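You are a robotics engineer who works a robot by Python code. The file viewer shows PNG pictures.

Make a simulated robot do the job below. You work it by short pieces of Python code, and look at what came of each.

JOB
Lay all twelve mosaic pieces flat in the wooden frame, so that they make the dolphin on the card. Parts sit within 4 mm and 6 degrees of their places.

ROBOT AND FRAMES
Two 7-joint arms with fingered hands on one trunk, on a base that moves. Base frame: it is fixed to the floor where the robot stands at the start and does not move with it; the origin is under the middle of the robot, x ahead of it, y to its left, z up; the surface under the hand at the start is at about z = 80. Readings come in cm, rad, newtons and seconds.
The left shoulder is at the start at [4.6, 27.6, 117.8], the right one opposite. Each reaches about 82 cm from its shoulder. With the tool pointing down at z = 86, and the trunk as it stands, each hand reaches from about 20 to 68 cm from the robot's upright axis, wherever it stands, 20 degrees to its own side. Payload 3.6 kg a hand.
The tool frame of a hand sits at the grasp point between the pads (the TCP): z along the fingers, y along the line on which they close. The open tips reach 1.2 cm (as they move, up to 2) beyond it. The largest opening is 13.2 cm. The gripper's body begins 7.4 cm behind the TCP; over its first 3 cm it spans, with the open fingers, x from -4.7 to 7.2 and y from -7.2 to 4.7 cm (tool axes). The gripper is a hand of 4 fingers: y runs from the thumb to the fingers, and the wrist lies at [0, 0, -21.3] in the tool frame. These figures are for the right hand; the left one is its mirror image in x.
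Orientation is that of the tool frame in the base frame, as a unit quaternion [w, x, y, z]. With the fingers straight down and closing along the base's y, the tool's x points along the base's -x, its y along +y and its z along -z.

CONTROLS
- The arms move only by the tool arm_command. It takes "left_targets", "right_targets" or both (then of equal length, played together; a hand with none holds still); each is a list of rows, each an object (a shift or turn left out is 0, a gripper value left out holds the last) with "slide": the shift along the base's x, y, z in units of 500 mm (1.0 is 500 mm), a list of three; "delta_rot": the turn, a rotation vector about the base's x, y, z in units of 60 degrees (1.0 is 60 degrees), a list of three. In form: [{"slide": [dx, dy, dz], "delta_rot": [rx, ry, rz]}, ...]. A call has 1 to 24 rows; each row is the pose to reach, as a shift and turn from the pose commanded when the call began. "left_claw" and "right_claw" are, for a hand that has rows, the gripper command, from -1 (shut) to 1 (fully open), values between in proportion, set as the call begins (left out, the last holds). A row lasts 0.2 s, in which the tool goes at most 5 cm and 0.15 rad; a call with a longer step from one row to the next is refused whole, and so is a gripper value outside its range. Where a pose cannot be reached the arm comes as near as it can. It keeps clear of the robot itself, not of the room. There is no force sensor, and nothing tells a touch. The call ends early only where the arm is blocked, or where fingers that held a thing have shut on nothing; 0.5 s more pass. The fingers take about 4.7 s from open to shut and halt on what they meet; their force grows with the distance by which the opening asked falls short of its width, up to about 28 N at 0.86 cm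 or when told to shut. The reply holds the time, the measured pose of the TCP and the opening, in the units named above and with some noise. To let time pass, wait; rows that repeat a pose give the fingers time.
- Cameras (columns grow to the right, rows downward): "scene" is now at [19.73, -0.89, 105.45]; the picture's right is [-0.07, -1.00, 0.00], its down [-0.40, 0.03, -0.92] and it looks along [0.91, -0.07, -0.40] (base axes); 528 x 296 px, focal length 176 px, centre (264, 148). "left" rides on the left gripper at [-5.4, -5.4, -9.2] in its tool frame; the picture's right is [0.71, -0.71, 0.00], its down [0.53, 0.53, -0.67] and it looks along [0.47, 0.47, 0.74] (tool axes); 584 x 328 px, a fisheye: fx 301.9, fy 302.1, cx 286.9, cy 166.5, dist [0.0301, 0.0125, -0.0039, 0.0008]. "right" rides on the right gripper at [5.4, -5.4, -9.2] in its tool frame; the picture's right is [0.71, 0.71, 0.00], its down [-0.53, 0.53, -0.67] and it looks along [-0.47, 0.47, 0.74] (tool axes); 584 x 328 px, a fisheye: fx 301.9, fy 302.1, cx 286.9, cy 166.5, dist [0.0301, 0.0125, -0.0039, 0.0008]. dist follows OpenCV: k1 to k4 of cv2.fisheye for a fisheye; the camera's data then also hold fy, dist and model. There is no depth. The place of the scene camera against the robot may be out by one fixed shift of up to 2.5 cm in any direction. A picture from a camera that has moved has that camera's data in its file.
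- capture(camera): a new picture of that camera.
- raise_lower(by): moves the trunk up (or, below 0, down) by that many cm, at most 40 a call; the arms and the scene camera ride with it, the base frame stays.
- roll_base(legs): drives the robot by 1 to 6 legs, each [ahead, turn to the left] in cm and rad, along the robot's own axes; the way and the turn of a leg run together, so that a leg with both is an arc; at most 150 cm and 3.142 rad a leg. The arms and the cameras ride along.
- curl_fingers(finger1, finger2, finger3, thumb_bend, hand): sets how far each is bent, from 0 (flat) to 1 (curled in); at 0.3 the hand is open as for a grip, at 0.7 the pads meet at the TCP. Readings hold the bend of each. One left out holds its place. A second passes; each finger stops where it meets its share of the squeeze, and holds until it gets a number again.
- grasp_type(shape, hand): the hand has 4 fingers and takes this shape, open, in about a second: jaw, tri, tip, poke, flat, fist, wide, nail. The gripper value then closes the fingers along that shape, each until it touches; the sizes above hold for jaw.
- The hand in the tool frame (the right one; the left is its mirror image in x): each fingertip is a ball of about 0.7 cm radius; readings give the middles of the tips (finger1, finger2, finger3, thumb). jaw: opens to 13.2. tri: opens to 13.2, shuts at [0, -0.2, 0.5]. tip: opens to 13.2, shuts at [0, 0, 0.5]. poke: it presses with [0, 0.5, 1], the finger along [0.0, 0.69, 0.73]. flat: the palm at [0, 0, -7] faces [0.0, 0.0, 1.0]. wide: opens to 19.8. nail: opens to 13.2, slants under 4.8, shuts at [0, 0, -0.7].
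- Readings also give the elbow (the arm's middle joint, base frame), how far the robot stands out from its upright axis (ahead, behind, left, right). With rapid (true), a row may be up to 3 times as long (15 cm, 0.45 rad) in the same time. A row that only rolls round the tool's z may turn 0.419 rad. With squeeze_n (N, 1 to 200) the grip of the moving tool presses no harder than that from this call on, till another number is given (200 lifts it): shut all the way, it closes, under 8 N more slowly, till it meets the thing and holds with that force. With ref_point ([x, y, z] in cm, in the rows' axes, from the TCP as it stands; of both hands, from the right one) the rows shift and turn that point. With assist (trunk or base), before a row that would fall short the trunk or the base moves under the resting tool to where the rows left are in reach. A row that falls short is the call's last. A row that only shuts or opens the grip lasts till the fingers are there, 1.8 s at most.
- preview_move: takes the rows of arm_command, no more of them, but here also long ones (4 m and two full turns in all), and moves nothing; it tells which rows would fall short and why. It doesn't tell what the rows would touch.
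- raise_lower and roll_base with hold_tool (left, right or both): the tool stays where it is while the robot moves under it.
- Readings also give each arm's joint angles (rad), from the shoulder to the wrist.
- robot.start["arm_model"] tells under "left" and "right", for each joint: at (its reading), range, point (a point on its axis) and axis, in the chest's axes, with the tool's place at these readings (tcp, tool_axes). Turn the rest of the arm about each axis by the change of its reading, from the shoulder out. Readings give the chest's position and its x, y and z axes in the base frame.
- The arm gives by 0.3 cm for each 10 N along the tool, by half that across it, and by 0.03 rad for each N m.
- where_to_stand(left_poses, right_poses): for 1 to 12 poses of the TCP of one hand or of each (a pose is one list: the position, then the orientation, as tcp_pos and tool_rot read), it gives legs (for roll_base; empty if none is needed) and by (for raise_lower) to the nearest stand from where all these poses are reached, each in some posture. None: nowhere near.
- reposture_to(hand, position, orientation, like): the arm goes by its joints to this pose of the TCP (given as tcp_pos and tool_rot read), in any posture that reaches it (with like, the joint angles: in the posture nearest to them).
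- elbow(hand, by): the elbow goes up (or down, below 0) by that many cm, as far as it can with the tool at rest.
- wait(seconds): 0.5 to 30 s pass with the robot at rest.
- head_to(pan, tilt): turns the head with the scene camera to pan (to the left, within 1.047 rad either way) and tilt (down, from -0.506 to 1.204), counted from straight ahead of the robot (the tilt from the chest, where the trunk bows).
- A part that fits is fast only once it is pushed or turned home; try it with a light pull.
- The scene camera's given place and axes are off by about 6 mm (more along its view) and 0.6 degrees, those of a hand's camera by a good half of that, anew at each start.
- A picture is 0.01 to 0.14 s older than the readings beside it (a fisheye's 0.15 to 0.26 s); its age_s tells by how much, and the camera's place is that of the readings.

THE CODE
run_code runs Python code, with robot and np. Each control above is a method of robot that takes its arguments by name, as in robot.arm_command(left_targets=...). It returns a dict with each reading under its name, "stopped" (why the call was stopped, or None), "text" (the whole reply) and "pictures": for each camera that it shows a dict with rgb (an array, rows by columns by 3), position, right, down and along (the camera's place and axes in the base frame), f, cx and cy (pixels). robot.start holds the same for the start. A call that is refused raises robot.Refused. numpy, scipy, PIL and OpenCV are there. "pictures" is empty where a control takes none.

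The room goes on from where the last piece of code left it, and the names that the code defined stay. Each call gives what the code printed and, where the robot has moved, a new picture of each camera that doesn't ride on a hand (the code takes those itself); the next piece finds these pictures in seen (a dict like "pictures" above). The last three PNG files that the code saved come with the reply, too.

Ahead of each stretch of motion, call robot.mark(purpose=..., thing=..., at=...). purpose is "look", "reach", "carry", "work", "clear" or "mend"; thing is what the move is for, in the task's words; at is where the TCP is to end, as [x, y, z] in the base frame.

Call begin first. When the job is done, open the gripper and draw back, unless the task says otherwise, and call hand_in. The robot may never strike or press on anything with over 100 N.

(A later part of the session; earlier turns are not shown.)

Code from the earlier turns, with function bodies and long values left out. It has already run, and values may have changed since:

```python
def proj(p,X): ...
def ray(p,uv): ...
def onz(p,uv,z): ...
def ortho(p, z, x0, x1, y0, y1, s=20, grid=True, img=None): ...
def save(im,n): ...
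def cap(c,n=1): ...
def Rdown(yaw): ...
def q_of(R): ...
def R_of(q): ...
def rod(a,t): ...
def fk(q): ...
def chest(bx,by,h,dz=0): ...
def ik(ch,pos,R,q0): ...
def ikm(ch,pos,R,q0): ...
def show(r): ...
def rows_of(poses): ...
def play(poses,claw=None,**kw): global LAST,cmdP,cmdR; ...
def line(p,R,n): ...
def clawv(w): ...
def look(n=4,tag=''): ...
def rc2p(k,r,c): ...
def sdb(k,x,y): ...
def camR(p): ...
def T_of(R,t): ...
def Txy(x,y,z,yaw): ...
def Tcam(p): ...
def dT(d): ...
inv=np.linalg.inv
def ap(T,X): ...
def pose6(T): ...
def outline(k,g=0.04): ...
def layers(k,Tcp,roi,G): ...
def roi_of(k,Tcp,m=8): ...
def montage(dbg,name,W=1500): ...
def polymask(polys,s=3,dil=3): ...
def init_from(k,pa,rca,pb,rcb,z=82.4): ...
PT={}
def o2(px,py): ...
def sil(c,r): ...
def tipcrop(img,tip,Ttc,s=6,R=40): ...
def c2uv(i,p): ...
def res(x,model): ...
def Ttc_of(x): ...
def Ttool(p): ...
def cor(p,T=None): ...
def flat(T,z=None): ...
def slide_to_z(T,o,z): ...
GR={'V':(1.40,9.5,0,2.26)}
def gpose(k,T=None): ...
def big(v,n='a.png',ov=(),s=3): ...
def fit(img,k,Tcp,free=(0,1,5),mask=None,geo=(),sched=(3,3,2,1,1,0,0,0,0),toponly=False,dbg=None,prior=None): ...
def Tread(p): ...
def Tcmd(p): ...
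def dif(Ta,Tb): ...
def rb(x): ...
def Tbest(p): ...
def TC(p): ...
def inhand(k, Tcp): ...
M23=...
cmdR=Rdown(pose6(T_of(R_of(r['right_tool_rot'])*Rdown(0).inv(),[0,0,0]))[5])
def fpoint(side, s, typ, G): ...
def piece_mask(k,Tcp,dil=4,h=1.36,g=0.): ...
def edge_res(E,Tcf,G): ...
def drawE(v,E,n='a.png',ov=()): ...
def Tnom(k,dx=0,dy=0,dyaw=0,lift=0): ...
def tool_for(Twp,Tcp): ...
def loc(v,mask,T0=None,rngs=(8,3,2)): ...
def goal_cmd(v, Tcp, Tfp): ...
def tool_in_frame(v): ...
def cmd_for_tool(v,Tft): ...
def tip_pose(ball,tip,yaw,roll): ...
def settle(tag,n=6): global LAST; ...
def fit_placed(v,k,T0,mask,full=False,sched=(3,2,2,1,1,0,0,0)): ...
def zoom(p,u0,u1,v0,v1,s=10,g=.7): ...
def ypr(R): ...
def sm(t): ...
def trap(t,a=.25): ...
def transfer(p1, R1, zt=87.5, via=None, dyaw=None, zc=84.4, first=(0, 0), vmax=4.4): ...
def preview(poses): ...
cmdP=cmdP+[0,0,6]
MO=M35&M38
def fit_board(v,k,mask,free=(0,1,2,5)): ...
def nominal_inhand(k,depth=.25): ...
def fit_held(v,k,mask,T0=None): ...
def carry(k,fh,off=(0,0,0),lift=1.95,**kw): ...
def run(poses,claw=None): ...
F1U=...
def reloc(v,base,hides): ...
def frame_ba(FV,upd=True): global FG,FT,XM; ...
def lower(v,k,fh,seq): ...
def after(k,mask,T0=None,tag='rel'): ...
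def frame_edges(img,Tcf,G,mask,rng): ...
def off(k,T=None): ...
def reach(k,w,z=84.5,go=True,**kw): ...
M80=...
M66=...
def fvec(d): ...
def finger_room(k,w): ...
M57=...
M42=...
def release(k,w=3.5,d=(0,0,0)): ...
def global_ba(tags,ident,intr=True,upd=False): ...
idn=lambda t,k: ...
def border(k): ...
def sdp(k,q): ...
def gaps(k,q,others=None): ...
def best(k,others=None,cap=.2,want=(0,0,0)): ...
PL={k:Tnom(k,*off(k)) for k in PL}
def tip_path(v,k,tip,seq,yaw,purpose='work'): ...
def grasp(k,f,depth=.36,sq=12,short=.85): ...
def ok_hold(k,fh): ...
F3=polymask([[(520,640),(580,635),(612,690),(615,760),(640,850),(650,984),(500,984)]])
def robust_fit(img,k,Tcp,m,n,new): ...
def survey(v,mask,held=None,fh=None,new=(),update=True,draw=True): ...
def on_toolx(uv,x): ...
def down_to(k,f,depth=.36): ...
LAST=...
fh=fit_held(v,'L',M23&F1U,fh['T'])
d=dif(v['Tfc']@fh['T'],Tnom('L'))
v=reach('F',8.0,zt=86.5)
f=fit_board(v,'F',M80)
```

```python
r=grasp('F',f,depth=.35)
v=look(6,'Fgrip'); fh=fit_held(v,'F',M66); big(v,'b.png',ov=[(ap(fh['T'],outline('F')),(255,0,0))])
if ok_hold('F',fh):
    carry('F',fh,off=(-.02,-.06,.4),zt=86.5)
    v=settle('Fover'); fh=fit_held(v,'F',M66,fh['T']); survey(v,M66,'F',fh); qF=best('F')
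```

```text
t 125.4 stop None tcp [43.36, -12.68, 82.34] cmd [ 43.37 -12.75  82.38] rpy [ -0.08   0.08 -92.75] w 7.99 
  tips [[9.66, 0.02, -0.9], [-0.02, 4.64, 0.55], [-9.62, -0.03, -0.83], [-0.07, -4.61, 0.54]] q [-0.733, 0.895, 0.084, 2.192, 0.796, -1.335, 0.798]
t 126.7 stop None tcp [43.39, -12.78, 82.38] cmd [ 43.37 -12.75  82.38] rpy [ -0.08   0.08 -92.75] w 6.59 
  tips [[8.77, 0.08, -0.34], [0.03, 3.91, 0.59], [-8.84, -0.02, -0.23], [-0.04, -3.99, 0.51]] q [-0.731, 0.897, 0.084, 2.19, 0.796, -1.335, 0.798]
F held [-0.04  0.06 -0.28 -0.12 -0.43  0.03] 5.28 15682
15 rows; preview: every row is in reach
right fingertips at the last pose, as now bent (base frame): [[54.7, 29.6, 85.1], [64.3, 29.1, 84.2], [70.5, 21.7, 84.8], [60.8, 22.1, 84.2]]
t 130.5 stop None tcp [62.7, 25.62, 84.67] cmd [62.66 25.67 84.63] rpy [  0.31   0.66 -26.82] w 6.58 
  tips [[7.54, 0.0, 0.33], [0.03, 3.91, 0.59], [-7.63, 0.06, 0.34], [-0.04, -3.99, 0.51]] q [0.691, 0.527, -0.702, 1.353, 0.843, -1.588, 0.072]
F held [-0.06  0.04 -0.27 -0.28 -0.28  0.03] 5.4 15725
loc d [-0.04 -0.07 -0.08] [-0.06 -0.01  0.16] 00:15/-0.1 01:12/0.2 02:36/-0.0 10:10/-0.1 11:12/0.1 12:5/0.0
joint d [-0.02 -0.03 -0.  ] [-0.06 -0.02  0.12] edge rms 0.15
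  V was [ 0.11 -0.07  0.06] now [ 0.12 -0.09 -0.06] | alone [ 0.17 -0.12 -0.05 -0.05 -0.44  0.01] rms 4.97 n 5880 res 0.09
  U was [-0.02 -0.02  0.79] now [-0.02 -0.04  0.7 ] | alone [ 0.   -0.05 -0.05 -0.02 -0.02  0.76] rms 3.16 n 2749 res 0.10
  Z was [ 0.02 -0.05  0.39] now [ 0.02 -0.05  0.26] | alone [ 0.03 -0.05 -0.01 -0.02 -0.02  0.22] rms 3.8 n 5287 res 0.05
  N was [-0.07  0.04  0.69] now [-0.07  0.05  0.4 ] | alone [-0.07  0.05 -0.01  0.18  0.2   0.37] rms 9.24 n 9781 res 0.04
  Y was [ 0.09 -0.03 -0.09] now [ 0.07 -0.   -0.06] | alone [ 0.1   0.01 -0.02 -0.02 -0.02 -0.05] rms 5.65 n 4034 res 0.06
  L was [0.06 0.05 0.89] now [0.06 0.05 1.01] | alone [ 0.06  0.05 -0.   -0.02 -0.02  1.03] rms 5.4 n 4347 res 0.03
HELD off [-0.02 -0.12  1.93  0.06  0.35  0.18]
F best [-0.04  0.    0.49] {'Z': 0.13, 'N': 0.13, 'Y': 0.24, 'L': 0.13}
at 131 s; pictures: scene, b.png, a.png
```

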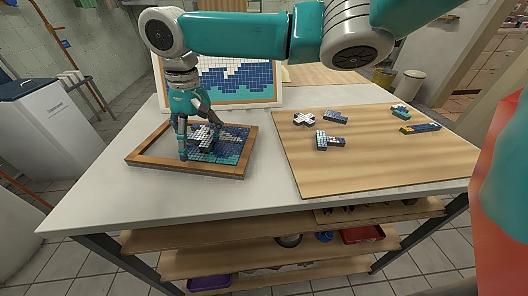

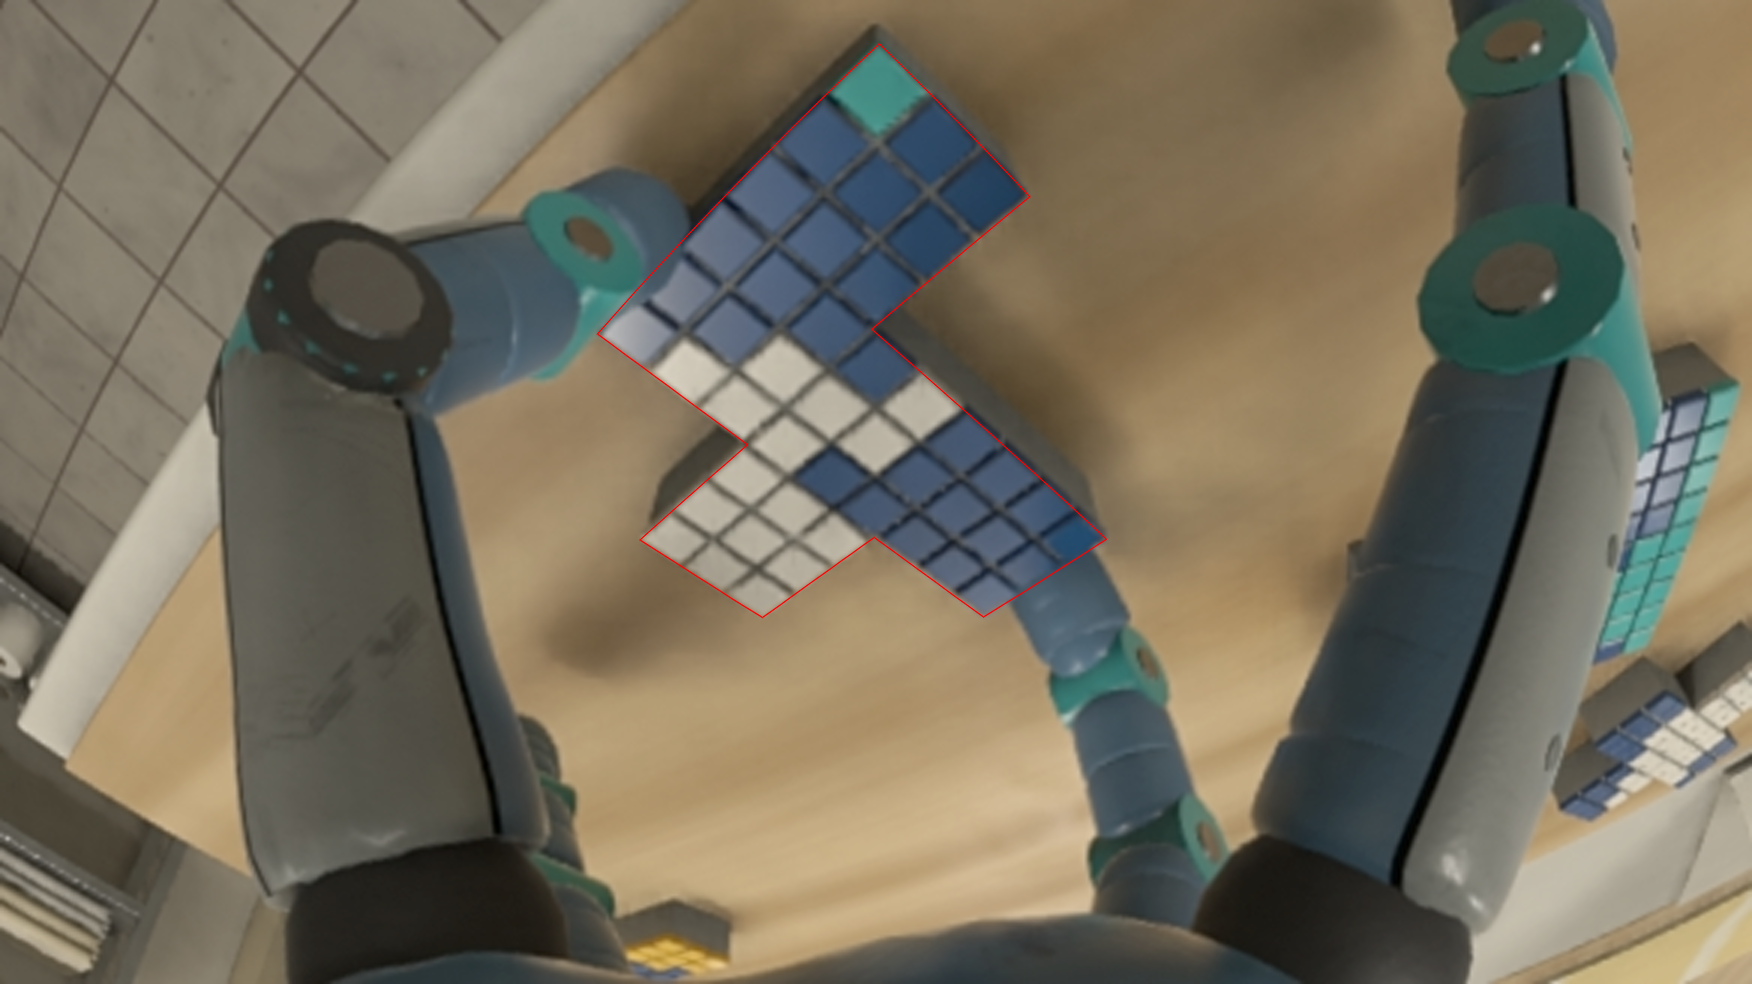

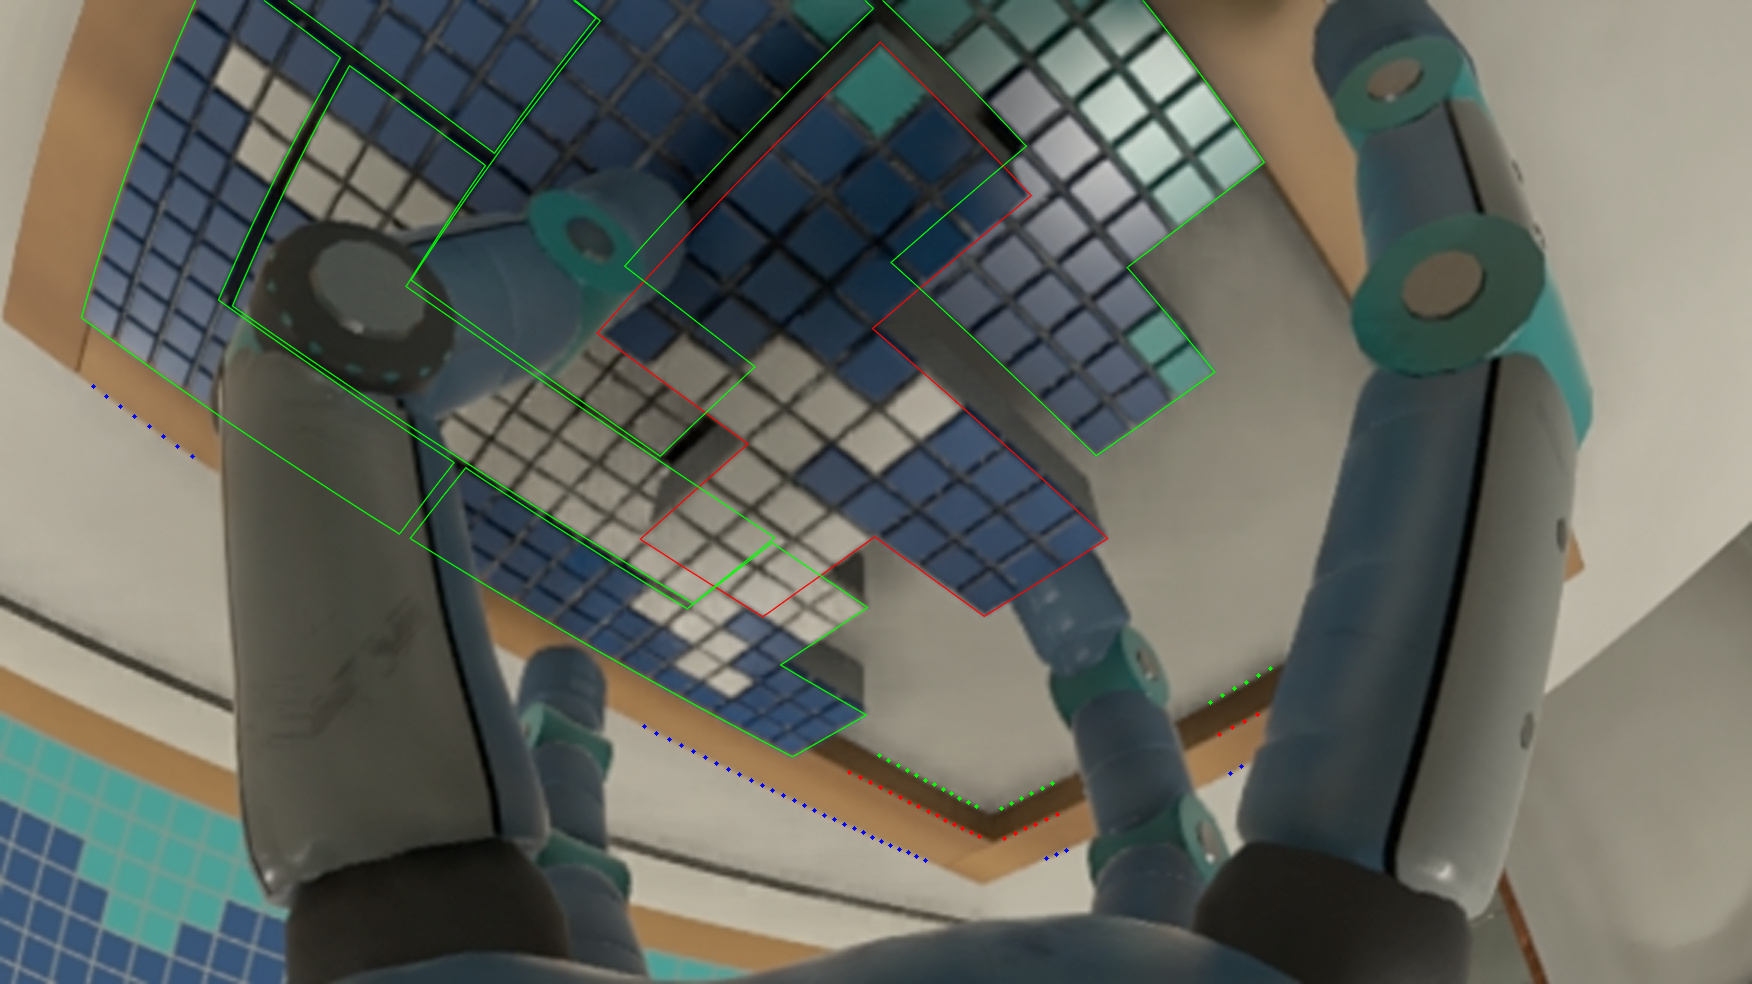

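```python
def insert(v,k,fh,mask,seq,wopen,mopen,mingap=.05):
    lower(v,k,fh,seq)
    v=settle(k+'in'); fh=fit_held(v,k,mask&F1U,fh['T']); survey(v,mask,k,fh)
    d=dif(v['Tfc']@fh['T'],Tnom(k)); g=gaps(k,d[[0,1,5]]); print({a:round(b,2) for a,b in g.items() if b<.6})
    if min(g.values())>mingap and d[2]<seq[-1][3]+.12 and abs(d[3:5]).max()<1.1:
        release(k,wopen); v=settle(k+'rel'); PL[k]=Tnom(k,*d[[0,1,5]]); survey(v,mopen,new=[k])
    else: print('NOT released')
    return v,fh
v,fh=insert(v,'F',fh,M66,[(-.03,0,.28,1.7),(-.03,0,.28,1.17)],7.8,M80&M66)
for k in 'XW': best(k)
```

```text
t 131.8 stop None tcp [62.64, 25.72, 83.93] cmd [62.71 25.78 83.87] rpy [  0.28   0.3  -26.49] w 6.58 
  tips [[7.54, 0.0, 0.33], [0.03, 3.91, 0.59], [-7.63, 0.06, 0.34], [-0.04, -3.99, 0.51]] q [0.691, 0.518, -0.712, 1.333, 0.829, -1.571, 0.061]
F held [-0.06  0.05 -0.27 -0.26 -0.23  0.05] 5.3 15709
loc d [ 0.02 -0.02  0.04] [-0.1   0.    0.02] 00:15/-0.1 01:12/0.2 02:35/-0.0 10:10/-0.1 11:11/0.1 12:5/-0.1 22:3/0.1
joint d [-0.01 -0.02  0.01] [-0.07  0.06  0.02] edge rms 0.15
  V was [ 0.11 -0.08  0.02] now [ 0.12 -0.09 -0.13] | alone [ 0.16 -0.11 -0.04 -0.13 -0.41 -0.03] rms 5.27 n 6468 res 0.09
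  U was [-0.02 -0.03  0.77] now [-0.02 -0.04  0.76] | alone [-0.01 -0.05 -0.03  0.02  0.05  0.85] rms 3.17 n 3156 res 0.08
  Z was [ 0.02 -0.05  0.34] now [ 0.01 -0.05  0.21] | alone [ 0.02 -0.05 -0.02 -0.33 -0.45  0.15] rms 3.7 n 6147 res 0.07
  N was [-0.07  0.05  0.55] now [-0.06  0.06  0.19] | alone [-0.06  0.05  0.02 -0.16  0.04  0.17] rms 9.22 n 10810 res 0.05
  Y was [ 0.09 -0.02 -0.08] now [ 0.08 -0.01 -0.06] | alone [ 0.07 -0.01  0.01  0.02  0.05 -0.06] rms 5.98 n 3774 res 0.03
  L was [0.06 0.05 0.92] now [0.06 0.05 0.93] | alone [ 0.07  0.05 -0.01  0.02  0.05  0.95] rms 6.23 n 4951 res 0.06
HELD off [-0.04  0.01  1.19  0.06 -0.02  0.63]
{'Z': 0.12, 'N': 0.11, 'Y': 0.24, 'L': 0.13}
t 133.6 stop None tcp [62.65, 25.71, 83.97] cmd [62.71 25.78 83.87] rpy [  0.28   0.3  -26.49] w 7.75 
  tips [[9.27, 0.04, -0.64], [-0.03, 4.5, 0.53], [-9.37, -0.04, -0.81], [0.02, -4.69, 0.49]] q [0.691, 0.518, -0.712, 1.335, 0.829, -1.571, 0.061]
loc d [0.01 0.   0.05] [-0.12  0.01  0.01] 00:15/-0.1 01:12/0.3 02:34/-0.0 10:12/-0.1 11:13/0.1 12:6/-0.1 22:11/0.1
joint d [-0.03 -0.01  0.01] [-0.11  0.06  0.02] edge rms 0.19
  V was [ 0.12 -0.08 -0.04] now [ 0.12 -0.08 -0.11] | alone [ 0.17 -0.11 -0.04  0.11 -0.44  0.02] rms 5.44 n 5935 res 0.09
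  U was [-0.02 -0.03  0.77] now [-0.02 -0.03  0.73] | alone [-0.01 -0.04 -0.02  0.02  0.04  0.72] rms 3.34 n 3110 res 0.05
  Z was [ 0.02 -0.05  0.29] now [ 0.02 -0.04  0.11] | alone [ 0.04 -0.04 -0.03  0.18 -0.44  0.11] rms 4.25 n 6248 res 0.10
  N was [-0.06  0.05  0.36] now [-0.05  0.06  0.32] | alone [-0.05  0.06  0.02 -0.1   0.19  0.35] rms 9.36 n 12289 res 0.04
  Y was [ 0.09 -0.02 -0.08] now [ 0.09 -0.01 -0.08] | alone [ 0.11  0.   -0.02  0.02  0.04 -0.04] rms 6.35 n 4167 res 0.05
  L was [0.06 0.05 0.93] now [0.06 0.05 0.91] | alone [ 0.08  0.05 -0.02  0.02  0.04  0.93] rms 6.77 n 5004 res 0.07
  F was [-0.04  0.01  0.63] now [0.04 0.18 1.2 ] | alone [ 0.03  0.18  0.01 -0.27 -0.2   1.15] rms 5.24 n 13654 res 0.08
X best [0.04 0.3  0.01] {'N': 0.32, 'Y': 0.14, 'L': 0.36, 'F': 0.14}
W best [-0.04  0.04 -0.  ] {'rim': 0.06, 'N': 0.06, 'F': 0.1}
at 134 s; pictures: scene, a.png
```

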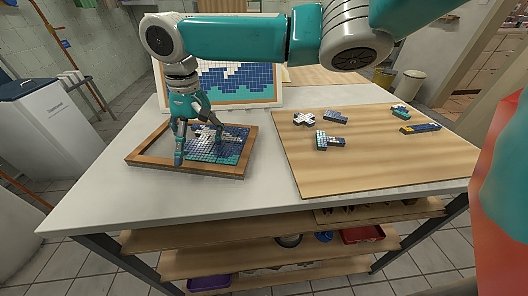

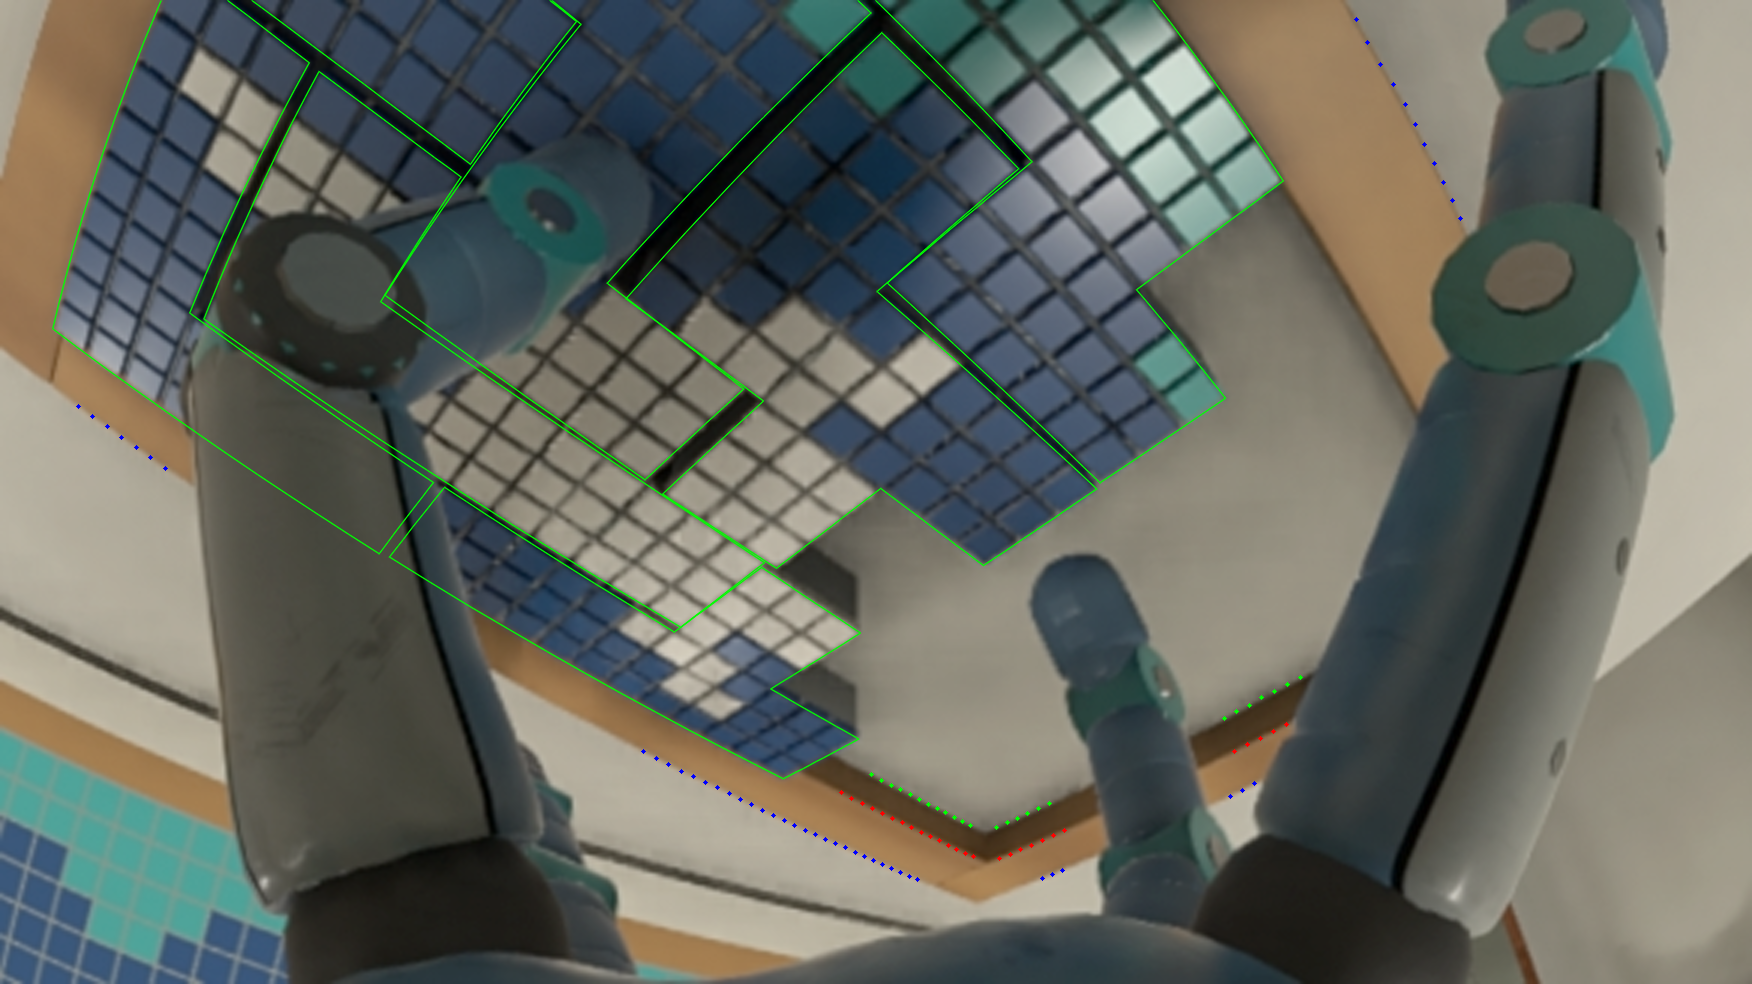

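```python
robot.mark(purpose='clear',thing='F-shaped mosaic piece',at=list(cmdP+[0,0,2.6]))
play(line(cmdP+[0,0,2.6],cmdR,3))
GR['W']=(5.0,3.37,-90,4.68); finger_room('W',5.7); g,yaw=gpose('W')
robot.mark(purpose='reach',thing='W-shaped mosaic piece',at=[g[0],g[1],82.35])
r=robot.raise_lower(by=-12,hold_tool='right'); LAST=r; show(r); print(r['chest position'],r['right_elbow'])
reach('W',5.7,go=False,zt=87.5,via=(64,-6),dyaw=-146)
GR['W']=(5.0,3.37,90,4.68); reach('W',5.7,go=False,zt=87.5,via=(64,-6))
```

```text
t 135.1 stop None tcp [62.62, 25.81, 86.54] cmd [62.71 25.78 86.47] rpy [  0.28   0.3  -26.49] w 7.75 
  tips [[9.56, 0.01, -0.88], [-0.03, 4.5, 0.53], [-9.46, 0.0, -0.83], [0.02, -4.69, 0.49]] q [0.705, 0.543, -0.689, 1.403, 0.853, -1.635, 0.089]
W {'f2': (4.25, 'P'), 'th': (4.25, 'P'), 'f3': (-1.07, 'I'), 'f1': (4.25, 'I')}
t 137.5 stop None tcp [62.62, 25.8, 86.56] cmd [62.71 25.78 86.47] rpy [  0.28   0.3  -26.49] w 7.75 
  tips [[9.56, 0.01, -0.88], [-0.03, 4.5, 0.53], [-9.46, 0.0, -0.83], [0.02, -4.69, 0.49]] q [0.836, 0.625, -0.564, 1.623, 0.991, -1.918, 0.201]
[8.91, 21.88, 114.72] [53.06, -0.53, 99.76]
[ 60.86 -37.95  82.  ] -173.11914677498052
23 rows; preview: every row is in reach
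right fingertips at the last pose, as now bent (base frame): [[70.3, -36.8, 83.3], [61.3, -42.4, 81.9], [51.4, -39.1, 83.1], [60.2, -33.4, 81.9]]
[ 60.86 -37.95  82.  ] 6.880853225019479
20 rows; preview: every row is in reach
right fingertips at the last pose, as now bent (base frame): [[51.3, -39.1, 83.3], [60.2, -33.5, 81.9], [70.1, -36.8, 83.1], [61.3, -42.5, 81.9]]
at 138 s; pictures: scene
```

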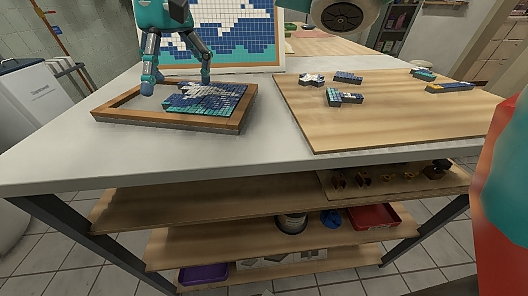

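```python
GR['W']=(5.0,3.37,-90,4.68)
v=reach('W',5.7,zt=87,via=(64,-6),dyaw=-146)
f=fit_board(v,'W',M57); fi=fit_board(v,'I',M57&F3) if (piece_mask('I',inv(TC(v))@PT['I'],0)&M57).sum()>1500 else None
big(v,ov=[(ap(f['T'],outline('W')),(255,0,0))])
```

```text
[ 60.86 -37.95  82.  ] -173.11914677498052
23 rows; preview: every row is in reach
right fingertips at the last pose, as now bent (base frame): [[70.3, -36.8, 83.3], [61.3, -42.4, 81.9], [51.4, -39.1, 83.1], [60.2, -33.4, 81.9]]
t 142.3 stop None tcp [60.91, -38.06, 84.54] cmd [ 60.86 -37.95  84.5 ] rpy [  -0.34    0.02 -172.78] w 5.65 
  tips [[9.34, -0.02, -0.72], [0.0, 3.49, 0.48], [-9.28, -0.01, -0.68], [-0.04, -3.52, 0.52]] q [-0.627, 1.314, 0.538, 1.227, 1.463, -1.433, 1.319]
elbow [32.9, -31.59, 110.39]
W moved [-0.04 -0.03  0.02 -0.    0.   -0.01] inhand [ 0.08 -0.04 -2.47 -0.03 -0.14 -0.33] rms 8.9 n 14413
I moved [ 0.   -0.07 -0.   -0.   -0.   -0.12] inhand  rms 5.48 n 3269
at 143 s; pictures: scene, a.png
```

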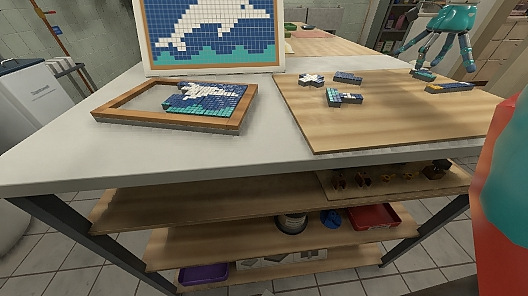

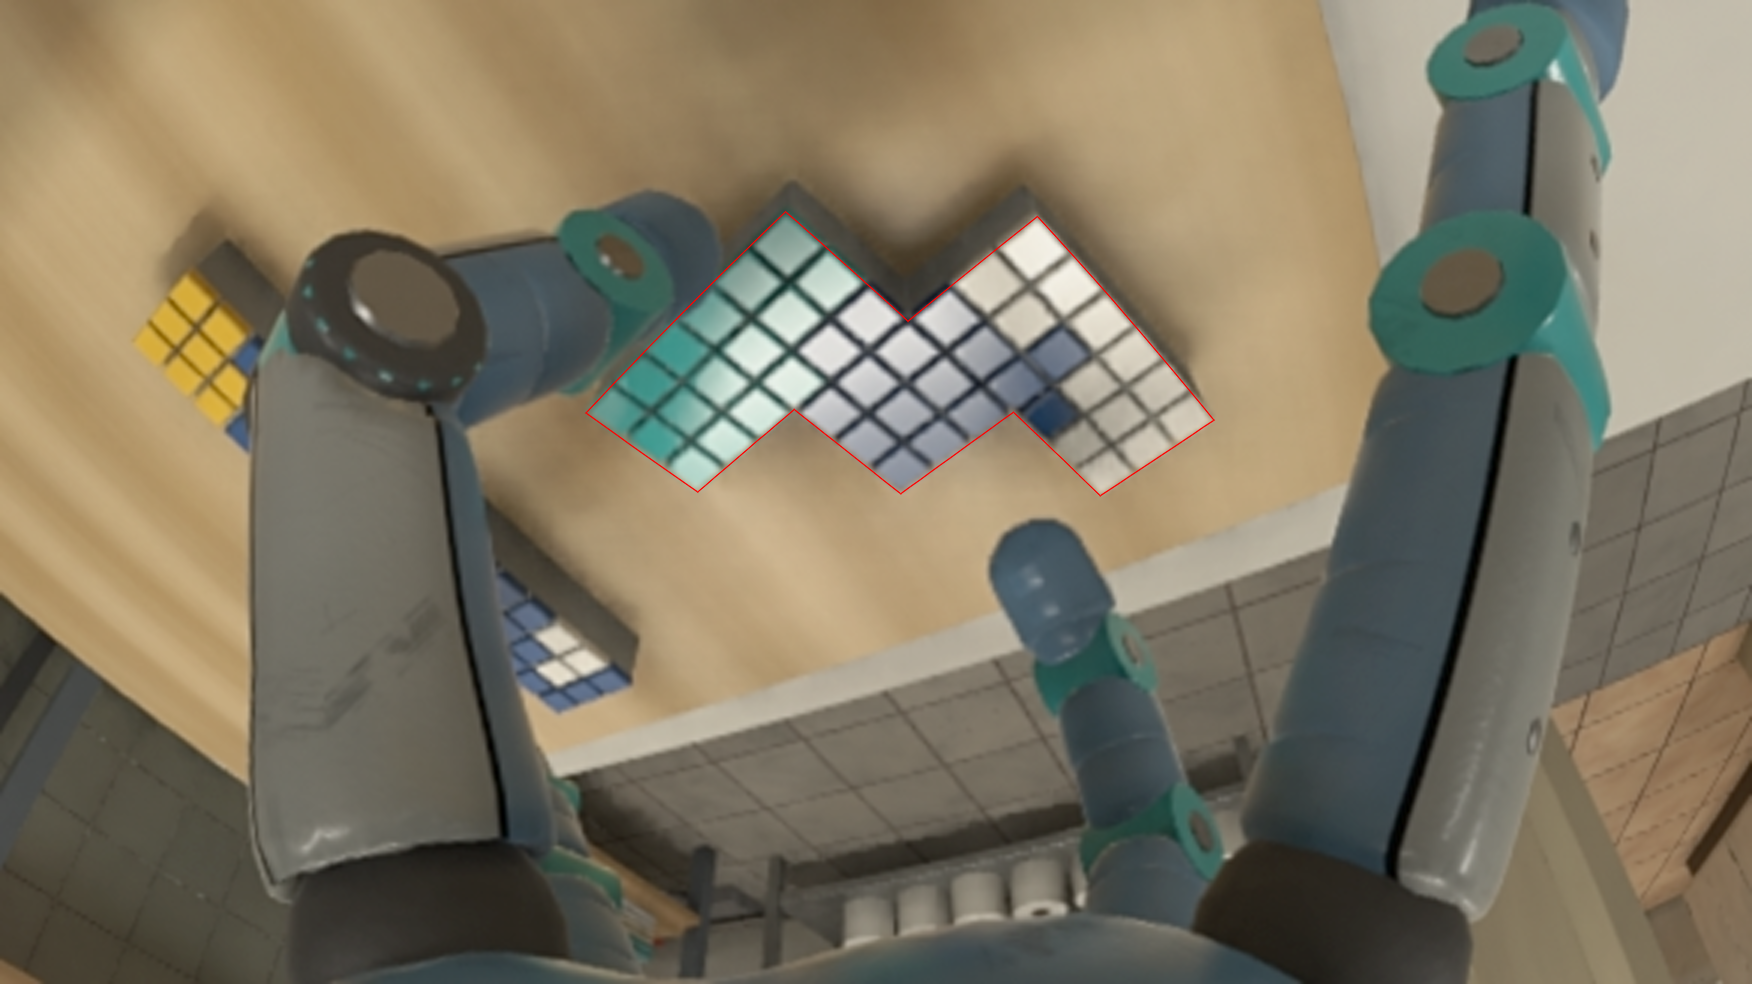

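```python
down_to('W',f,depth=.37); p,R=cmdP.copy(),cmdR
play([(p,R)]*4+[(p+[0,0,z],R) for z in (.3,1.2,2.2)],claw=clawv(4.68-.85),squeeze_n=12)
v=look(6,'Wgrip'); fh=fit_held(v,'W',M42); big(v,'b.png',ov=[(ap(fh['T'],outline('W')),(255,0,0))])
fh['rms']=min(fh['rms'],8)
if ok_hold('W',fh):
    carry('W',fh,off=(-.08,.1,0),zt=87,via=(63,-5))
    v=settle('Wover'); fh=fit_held(v,'W',M42,fh['T']); survey(v,M42,'W',fh); qW=best('W'); print(LAST['right_elbow'])
```

```text
t 143.9 stop None tcp [60.66, -37.79, 82.54] cmd [ 60.76 -37.82  82.4 ] rpy [  -0.12   -0.11 -173.23] w 5.65 
  tips [[9.34, -0.02, -0.72], [0.0, 3.49, 0.48], [-9.28, -0.01, -0.68], [-0.04, -3.52, 0.52]] q [-0.59, 1.288, 0.485, 1.215, 1.44, -1.403, 1.325]
t 146.2 stop None tcp [60.63, -37.87, 84.66] cmd [ 60.76 -37.82  84.6 ] rpy [  -0.12   -0.11 -173.23] w 4.32 
  tips [[7.9, -0.01, 0.32], [0.0, 2.71, 0.53], [-8.17, 0.01, 0.18], [0.06, -2.73, 0.53]] q [-0.634, 1.309, 0.548, 1.239, 1.459, -1.438, 1.335]
W held [-0.05  0.14 -0.34 -0.59  0.33  0.23] 8.74 12564
22 rows; preview: every row is in reach
right fingertips at the last pose, as now bent (base frame): [[65.2, 39.1, 84.6], [64.1, 30.8, 84.3], [57.9, 24.9, 84.5], [59.2, 33.3, 84.2]]
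t 151.0 stop None tcp [61.55, 32.06, 84.69] cmd [61.63 32.11 84.69] rpy [   0.22    0.8  -117.32] w 4.32 
  tips [[7.9, -0.01, 0.32], [0.0, 2.71, 0.53], [-8.17, 0.01, 0.18], [0.06, -2.73, 0.53]] q [1.012, 0.576, -0.838, 1.456, 1.086, -1.719, 1.895]
W held [-0.06  0.13 -0.34 -0.55  0.17  0.24] 5.04 12596
loc d [ 0.13 -0.06  0.  ] [ 0.04 -0.09  0.07] 02:1/-0.0 11:1/-1.7 12:29/0.0 20:11/-0.0
joint d [ 0.11 -0.06  0.  ] [ 0.02 -0.05  0.1 ] edge rms 0.18
  V was [ 0.12 -0.08 -0.06] now [ 0.12 -0.08  0.08] | alone [ 0.1  -0.07  0.01  0.02 -0.05  0.24] rms 4.75 n 1472 res 0.03
  Z was [ 0.02 -0.05  0.22] now [ 0.03 -0.04  0.18] | alone [ 0.02 -0.03  0.    0.02 -0.05  0.13] rms 6.24 n 1963 res 0.02
  N was [-0.06  0.06  0.34] now [-0.04  0.05  0.28] | alone [-0.04  0.05  0.    0.02 -0.05  0.29] rms 3.26 n 1724 res 0.04
  Y was [ 0.09 -0.02 -0.08] now [ 0.08 -0.01 -0.02] | alone [ 0.06 -0.01  0.01  0.02 -0.05  0.08] rms 4.38 n 1206 res 0.03
  L was [0.06 0.05 0.92] now [0.06 0.05 0.87] | alone [ 0.05  0.06  0.01  0.02 -0.05  0.9 ] rms 7.71 n 2548 res 0.02
  F was [0.04 0.18 1.2 ] now [0.04 0.18 1.2 ] | alone [ 0.06  0.16 -0.02  0.02 -0.05  1.23] rms 4.83 n 4322 res 0.04
HELD off [-0.07  0.18  1.87  0.33 -0.07 -0.14]
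W best [-0.04  0.04 -0.  ] {'rim': 0.06, 'N': 0.06, 'F': 0.1}
[54.21, 3.94, 102.86]
at 151 s; pictures: scene, b.png, a.png
```

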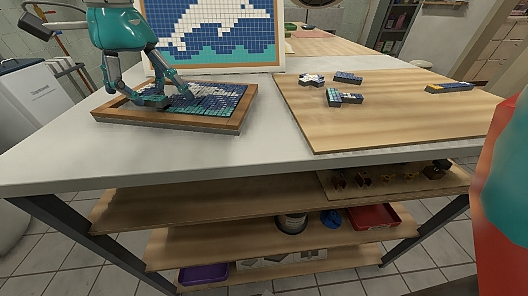

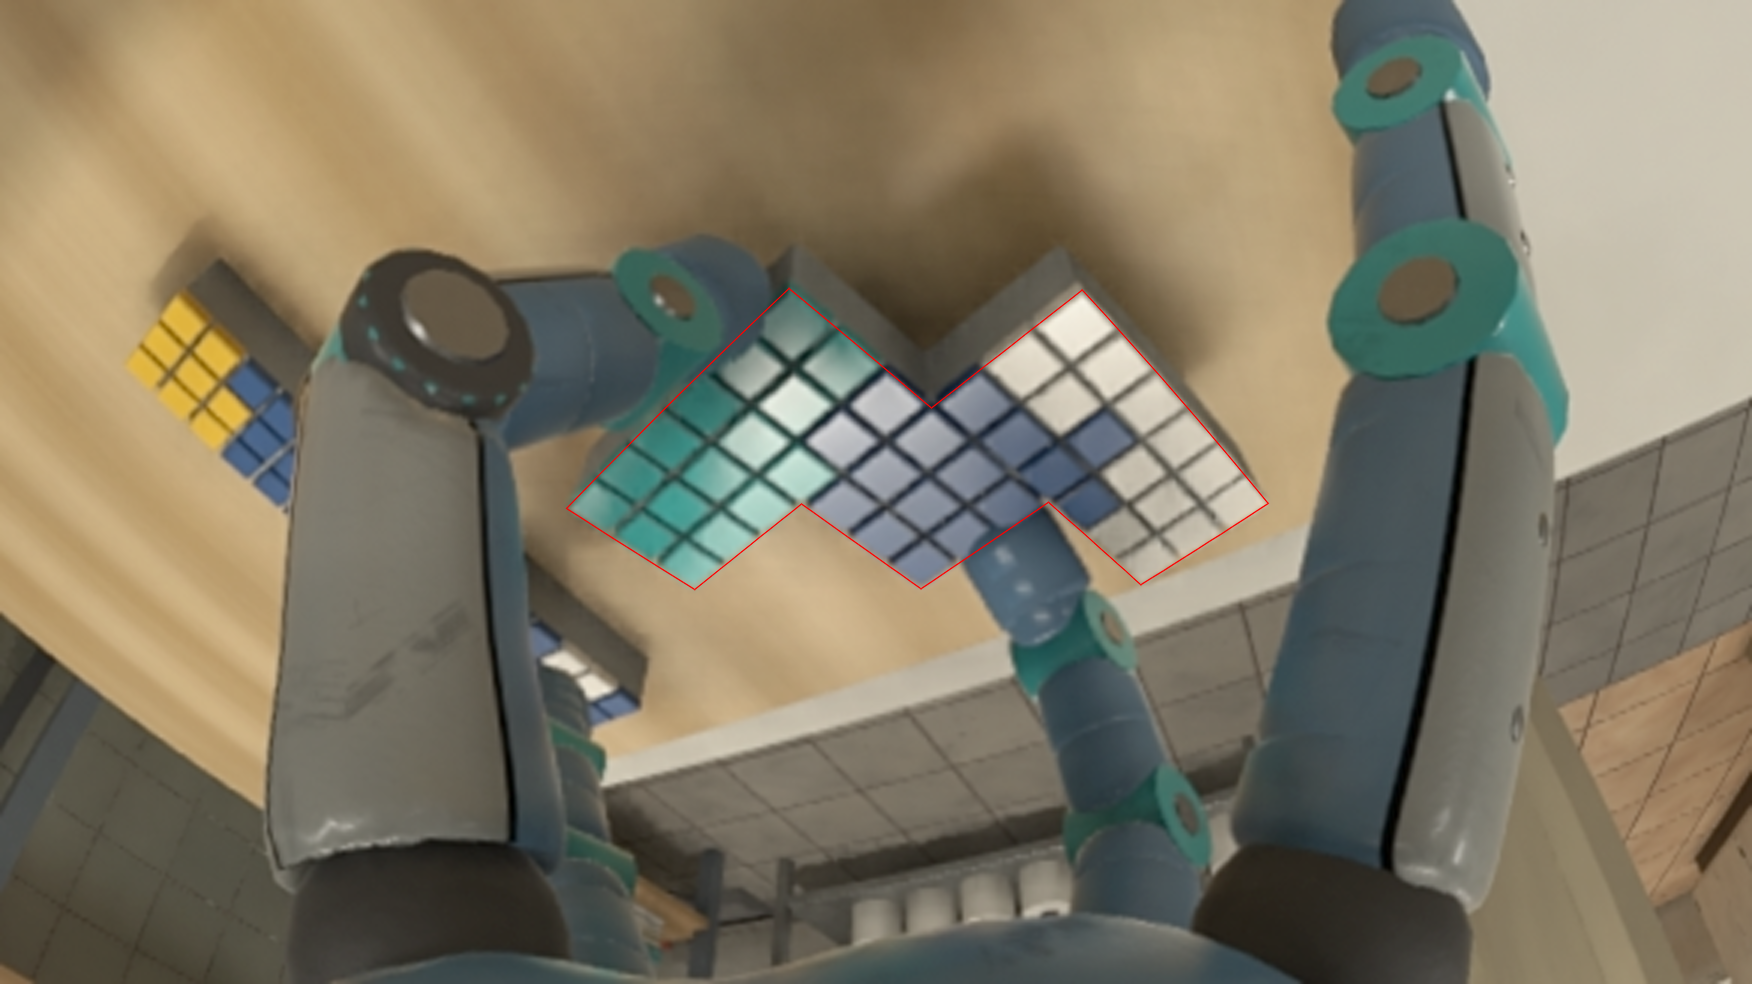

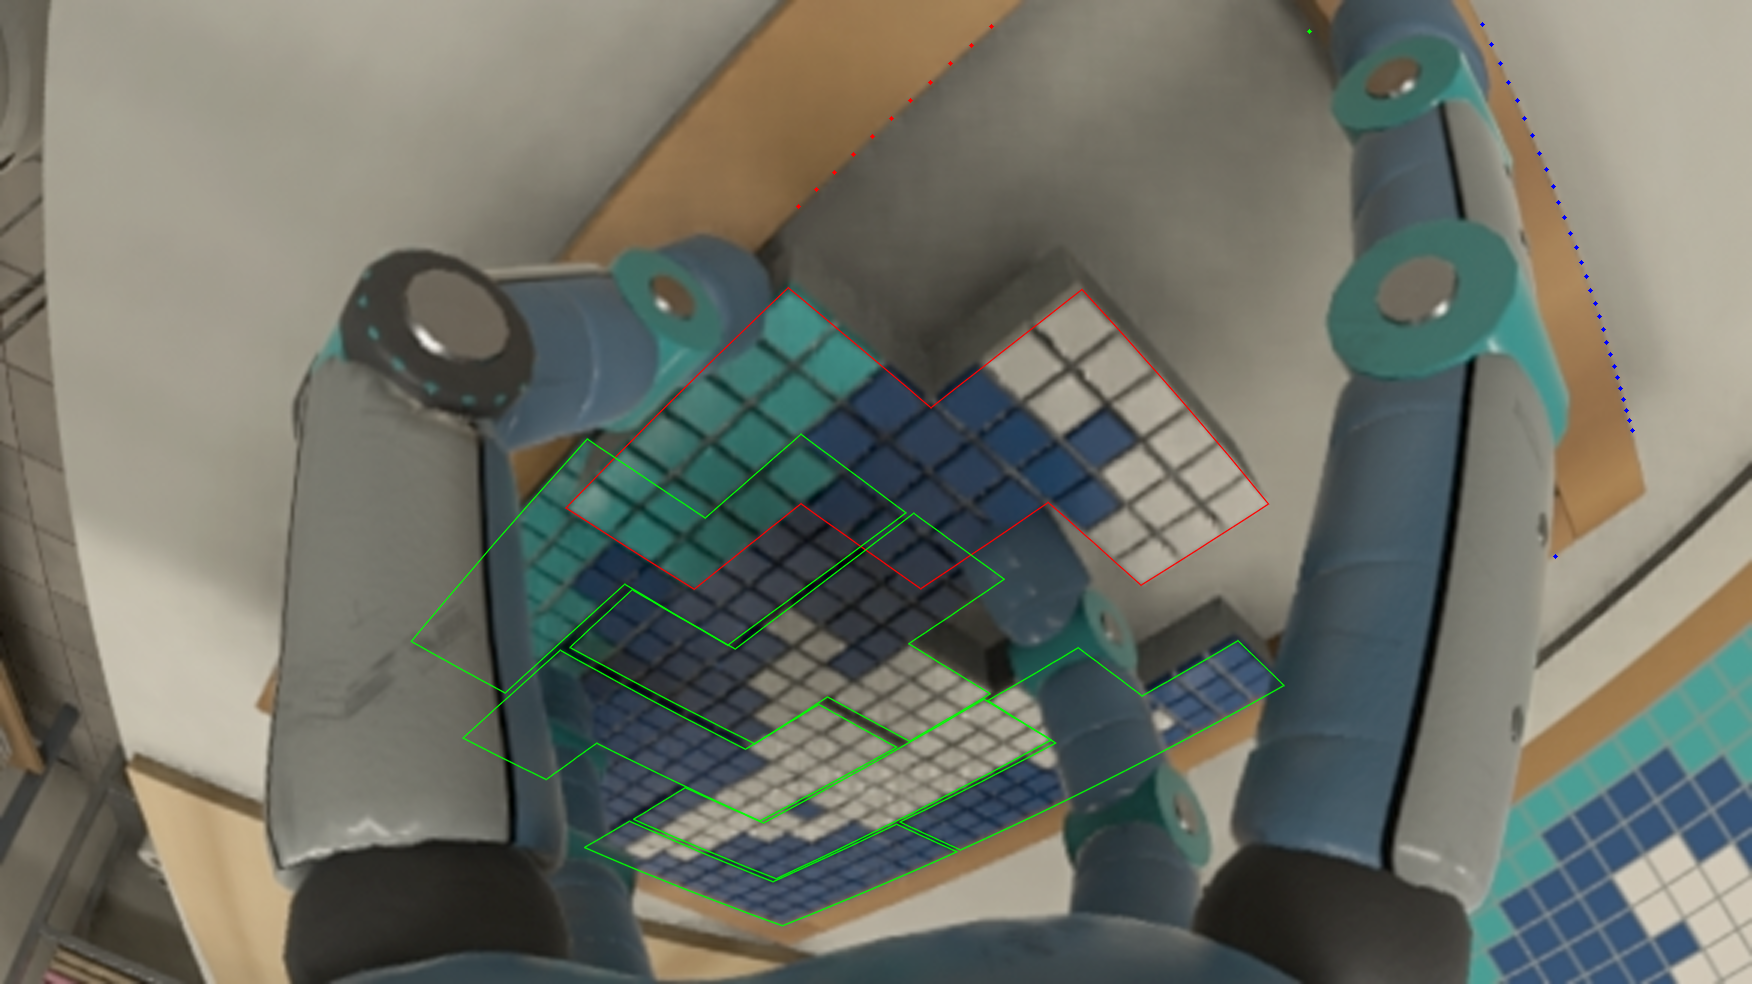

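```python
v,fh=insert(v,'W',fh,M42,[(-.08,.15,-.1,1.5),(-.07,.12,-.1,1.12),(0,.1,-.1,1.08),(0,.08,-.1,.85),(-.04,-.07,-.1,.78)],5.5,M57&M42,mingap=-.07)
for k in 'XT': best(k)
```

```text
t 153.0 stop None tcp [61.5, 31.78, 83.58] cmd [61.54 31.88 83.6 ] rpy [   0.2     0.55 -116.91] w 4.34 
  tips [[7.9, -0.01, 0.32], [0.0, 2.71, 0.53], [-8.17, 0.01, 0.18], [0.06, -2.73, 0.53]] q [0.995, 0.572, -0.846, 1.45, 1.075, -1.707, 1.881]
W held [-0.06  0.13 -0.34 -0.17 -0.06  0.32] 5.17 12573
loc d [ 0.03 -0.07  0.03] [ 0.01  0.02 -0.04] 00:2/-0.2 01:1/1.1 02:4/-0.0 10:8/-0.0 11:3/0.4 12:19/-0.0 20:10/-0.0
joint d [ 0.05 -0.1   0.03] [-0.08 -0.   -0.01] edge rms 0.24
  V was [ 0.12 -0.08 -0.05] now [ 0.11 -0.08 -0.03] | alone [ 0.08 -0.05  0.02 -0.06 -0.07  0.01] rms 4.74 n 1356 res 0.04
  Z was [ 0.02 -0.05  0.22] now [ 0.03 -0.03  0.27] | alone [ 0.02 -0.02  0.01 -0.06 -0.07  0.27] rms 6.9 n 1930 res 0.03
  N was [-0.05  0.06  0.33] now [-0.04  0.02  0.17] | alone [ 0.01 -0.06 -0.07 -0.06 -0.07  0.  ] rms 3.28 n 2887 res 0.16
  Y was [ 0.08 -0.02 -0.07] now [ 0.08 -0.02 -0.07] | alone [ 0.07 -0.01  0.01 -0.06 -0.07 -0.07] rms 4.81 n 989 res 0.04
  L was [0.06 0.05 0.91] now [0.05 0.06 0.83] | alone [ 0.04  0.07  0.   -0.06 -0.07  0.79] rms 8.42 n 2504 res 0.04
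  F was [0.04 0.18 1.2 ] now [0.03 0.16 1.53] | alone [ 0.04  0.15 -0.01 -0.06 -0.07  1.65] rms 4.97 n 4757 res 0.05
HELD off [-0.08 -0.11  0.75  0.16 -0.35  0.33]
{'rim': 0.03, 'N': -0.07, 'F': 0.11}
t 155.0 stop None tcp [61.48, 31.79, 83.6] cmd [61.54 31.88 83.6 ] rpy [   0.2     0.55 -116.91] w 5.44 
  tips [[9.28, 0.0, -0.64], [0.03, 3.45, 0.48], [-9.51, 0.03, -0.79], [0.01, -3.36, 0.56]] q [0.997, 0.572, -0.846, 1.45, 1.075, -1.707, 1.883]
loc d [ 0.02 -0.07  0.02] [ 0.    0.05 -0.06] 00:1/0.1 02:2/-0.0 10:5/-0.0 12:11/0.0 20:9/0.0
joint d [ 0.05 -0.09  0.  ] [-0.1  -0.03 -0.03] edge rms 0.26
  V was [ 0.12 -0.08 -0.04] now [ 0.1  -0.08 -0.07] | alone [ 0.04 -0.    0.04 -0.1  -0.04 -0.06] rms 4.65 n 1376 res 0.09
  Z was [ 0.02 -0.04  0.22] now [ 0.02 -0.04  0.23] | alone [-0.01  0.01  0.03 -0.1  -0.04  0.19] rms 6.97 n 1937 res 0.06
  N was [-0.05  0.05  0.29] now [-0.04 -0.02  0.41] | alone [-0.02 -0.05 -0.04 -0.1  -0.04  0.49] rms 3.61 n 4932 res 0.10
  Y was [ 0.08 -0.02 -0.07] now [ 0.08 -0.02 -0.12] | alone [ 0.04  0.01  0.02 -0.1  -0.04 -0.13] rms 4.19 n 905 res 0.08
  L was [0.06 0.05 0.9 ] now [0.04 0.06 0.81] | alone [ 0.05  0.04 -0.01 -0.1  -0.04  0.71] rms 7.42 n 2501 res 0.03
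  F was [0.04 0.17 1.31] now [0.04 0.15 1.61] | alone [ 0.06  0.11 -0.03 -0.1  -0.04  1.65] rms 4.71 n 4987 res 0.08
  W was [-0.08 -0.11  0.33] now [-0.06 -0.07 -0.09] | alone [-0.06 -0.07 -0.    0.04 -0.06 -0.05] rms 4.73 n 11558 res 0.03
X best [0.02 0.09 1.41] {'N': 0.22, 'Y': 0.07, 'L': 0.18, 'F': -0.03, 'W': -0.03}
T best [-0.03  0.   -0.09] {'rim': 0.07, 'W': 0.07}
at 155 s; pictures: scene, a.png
```

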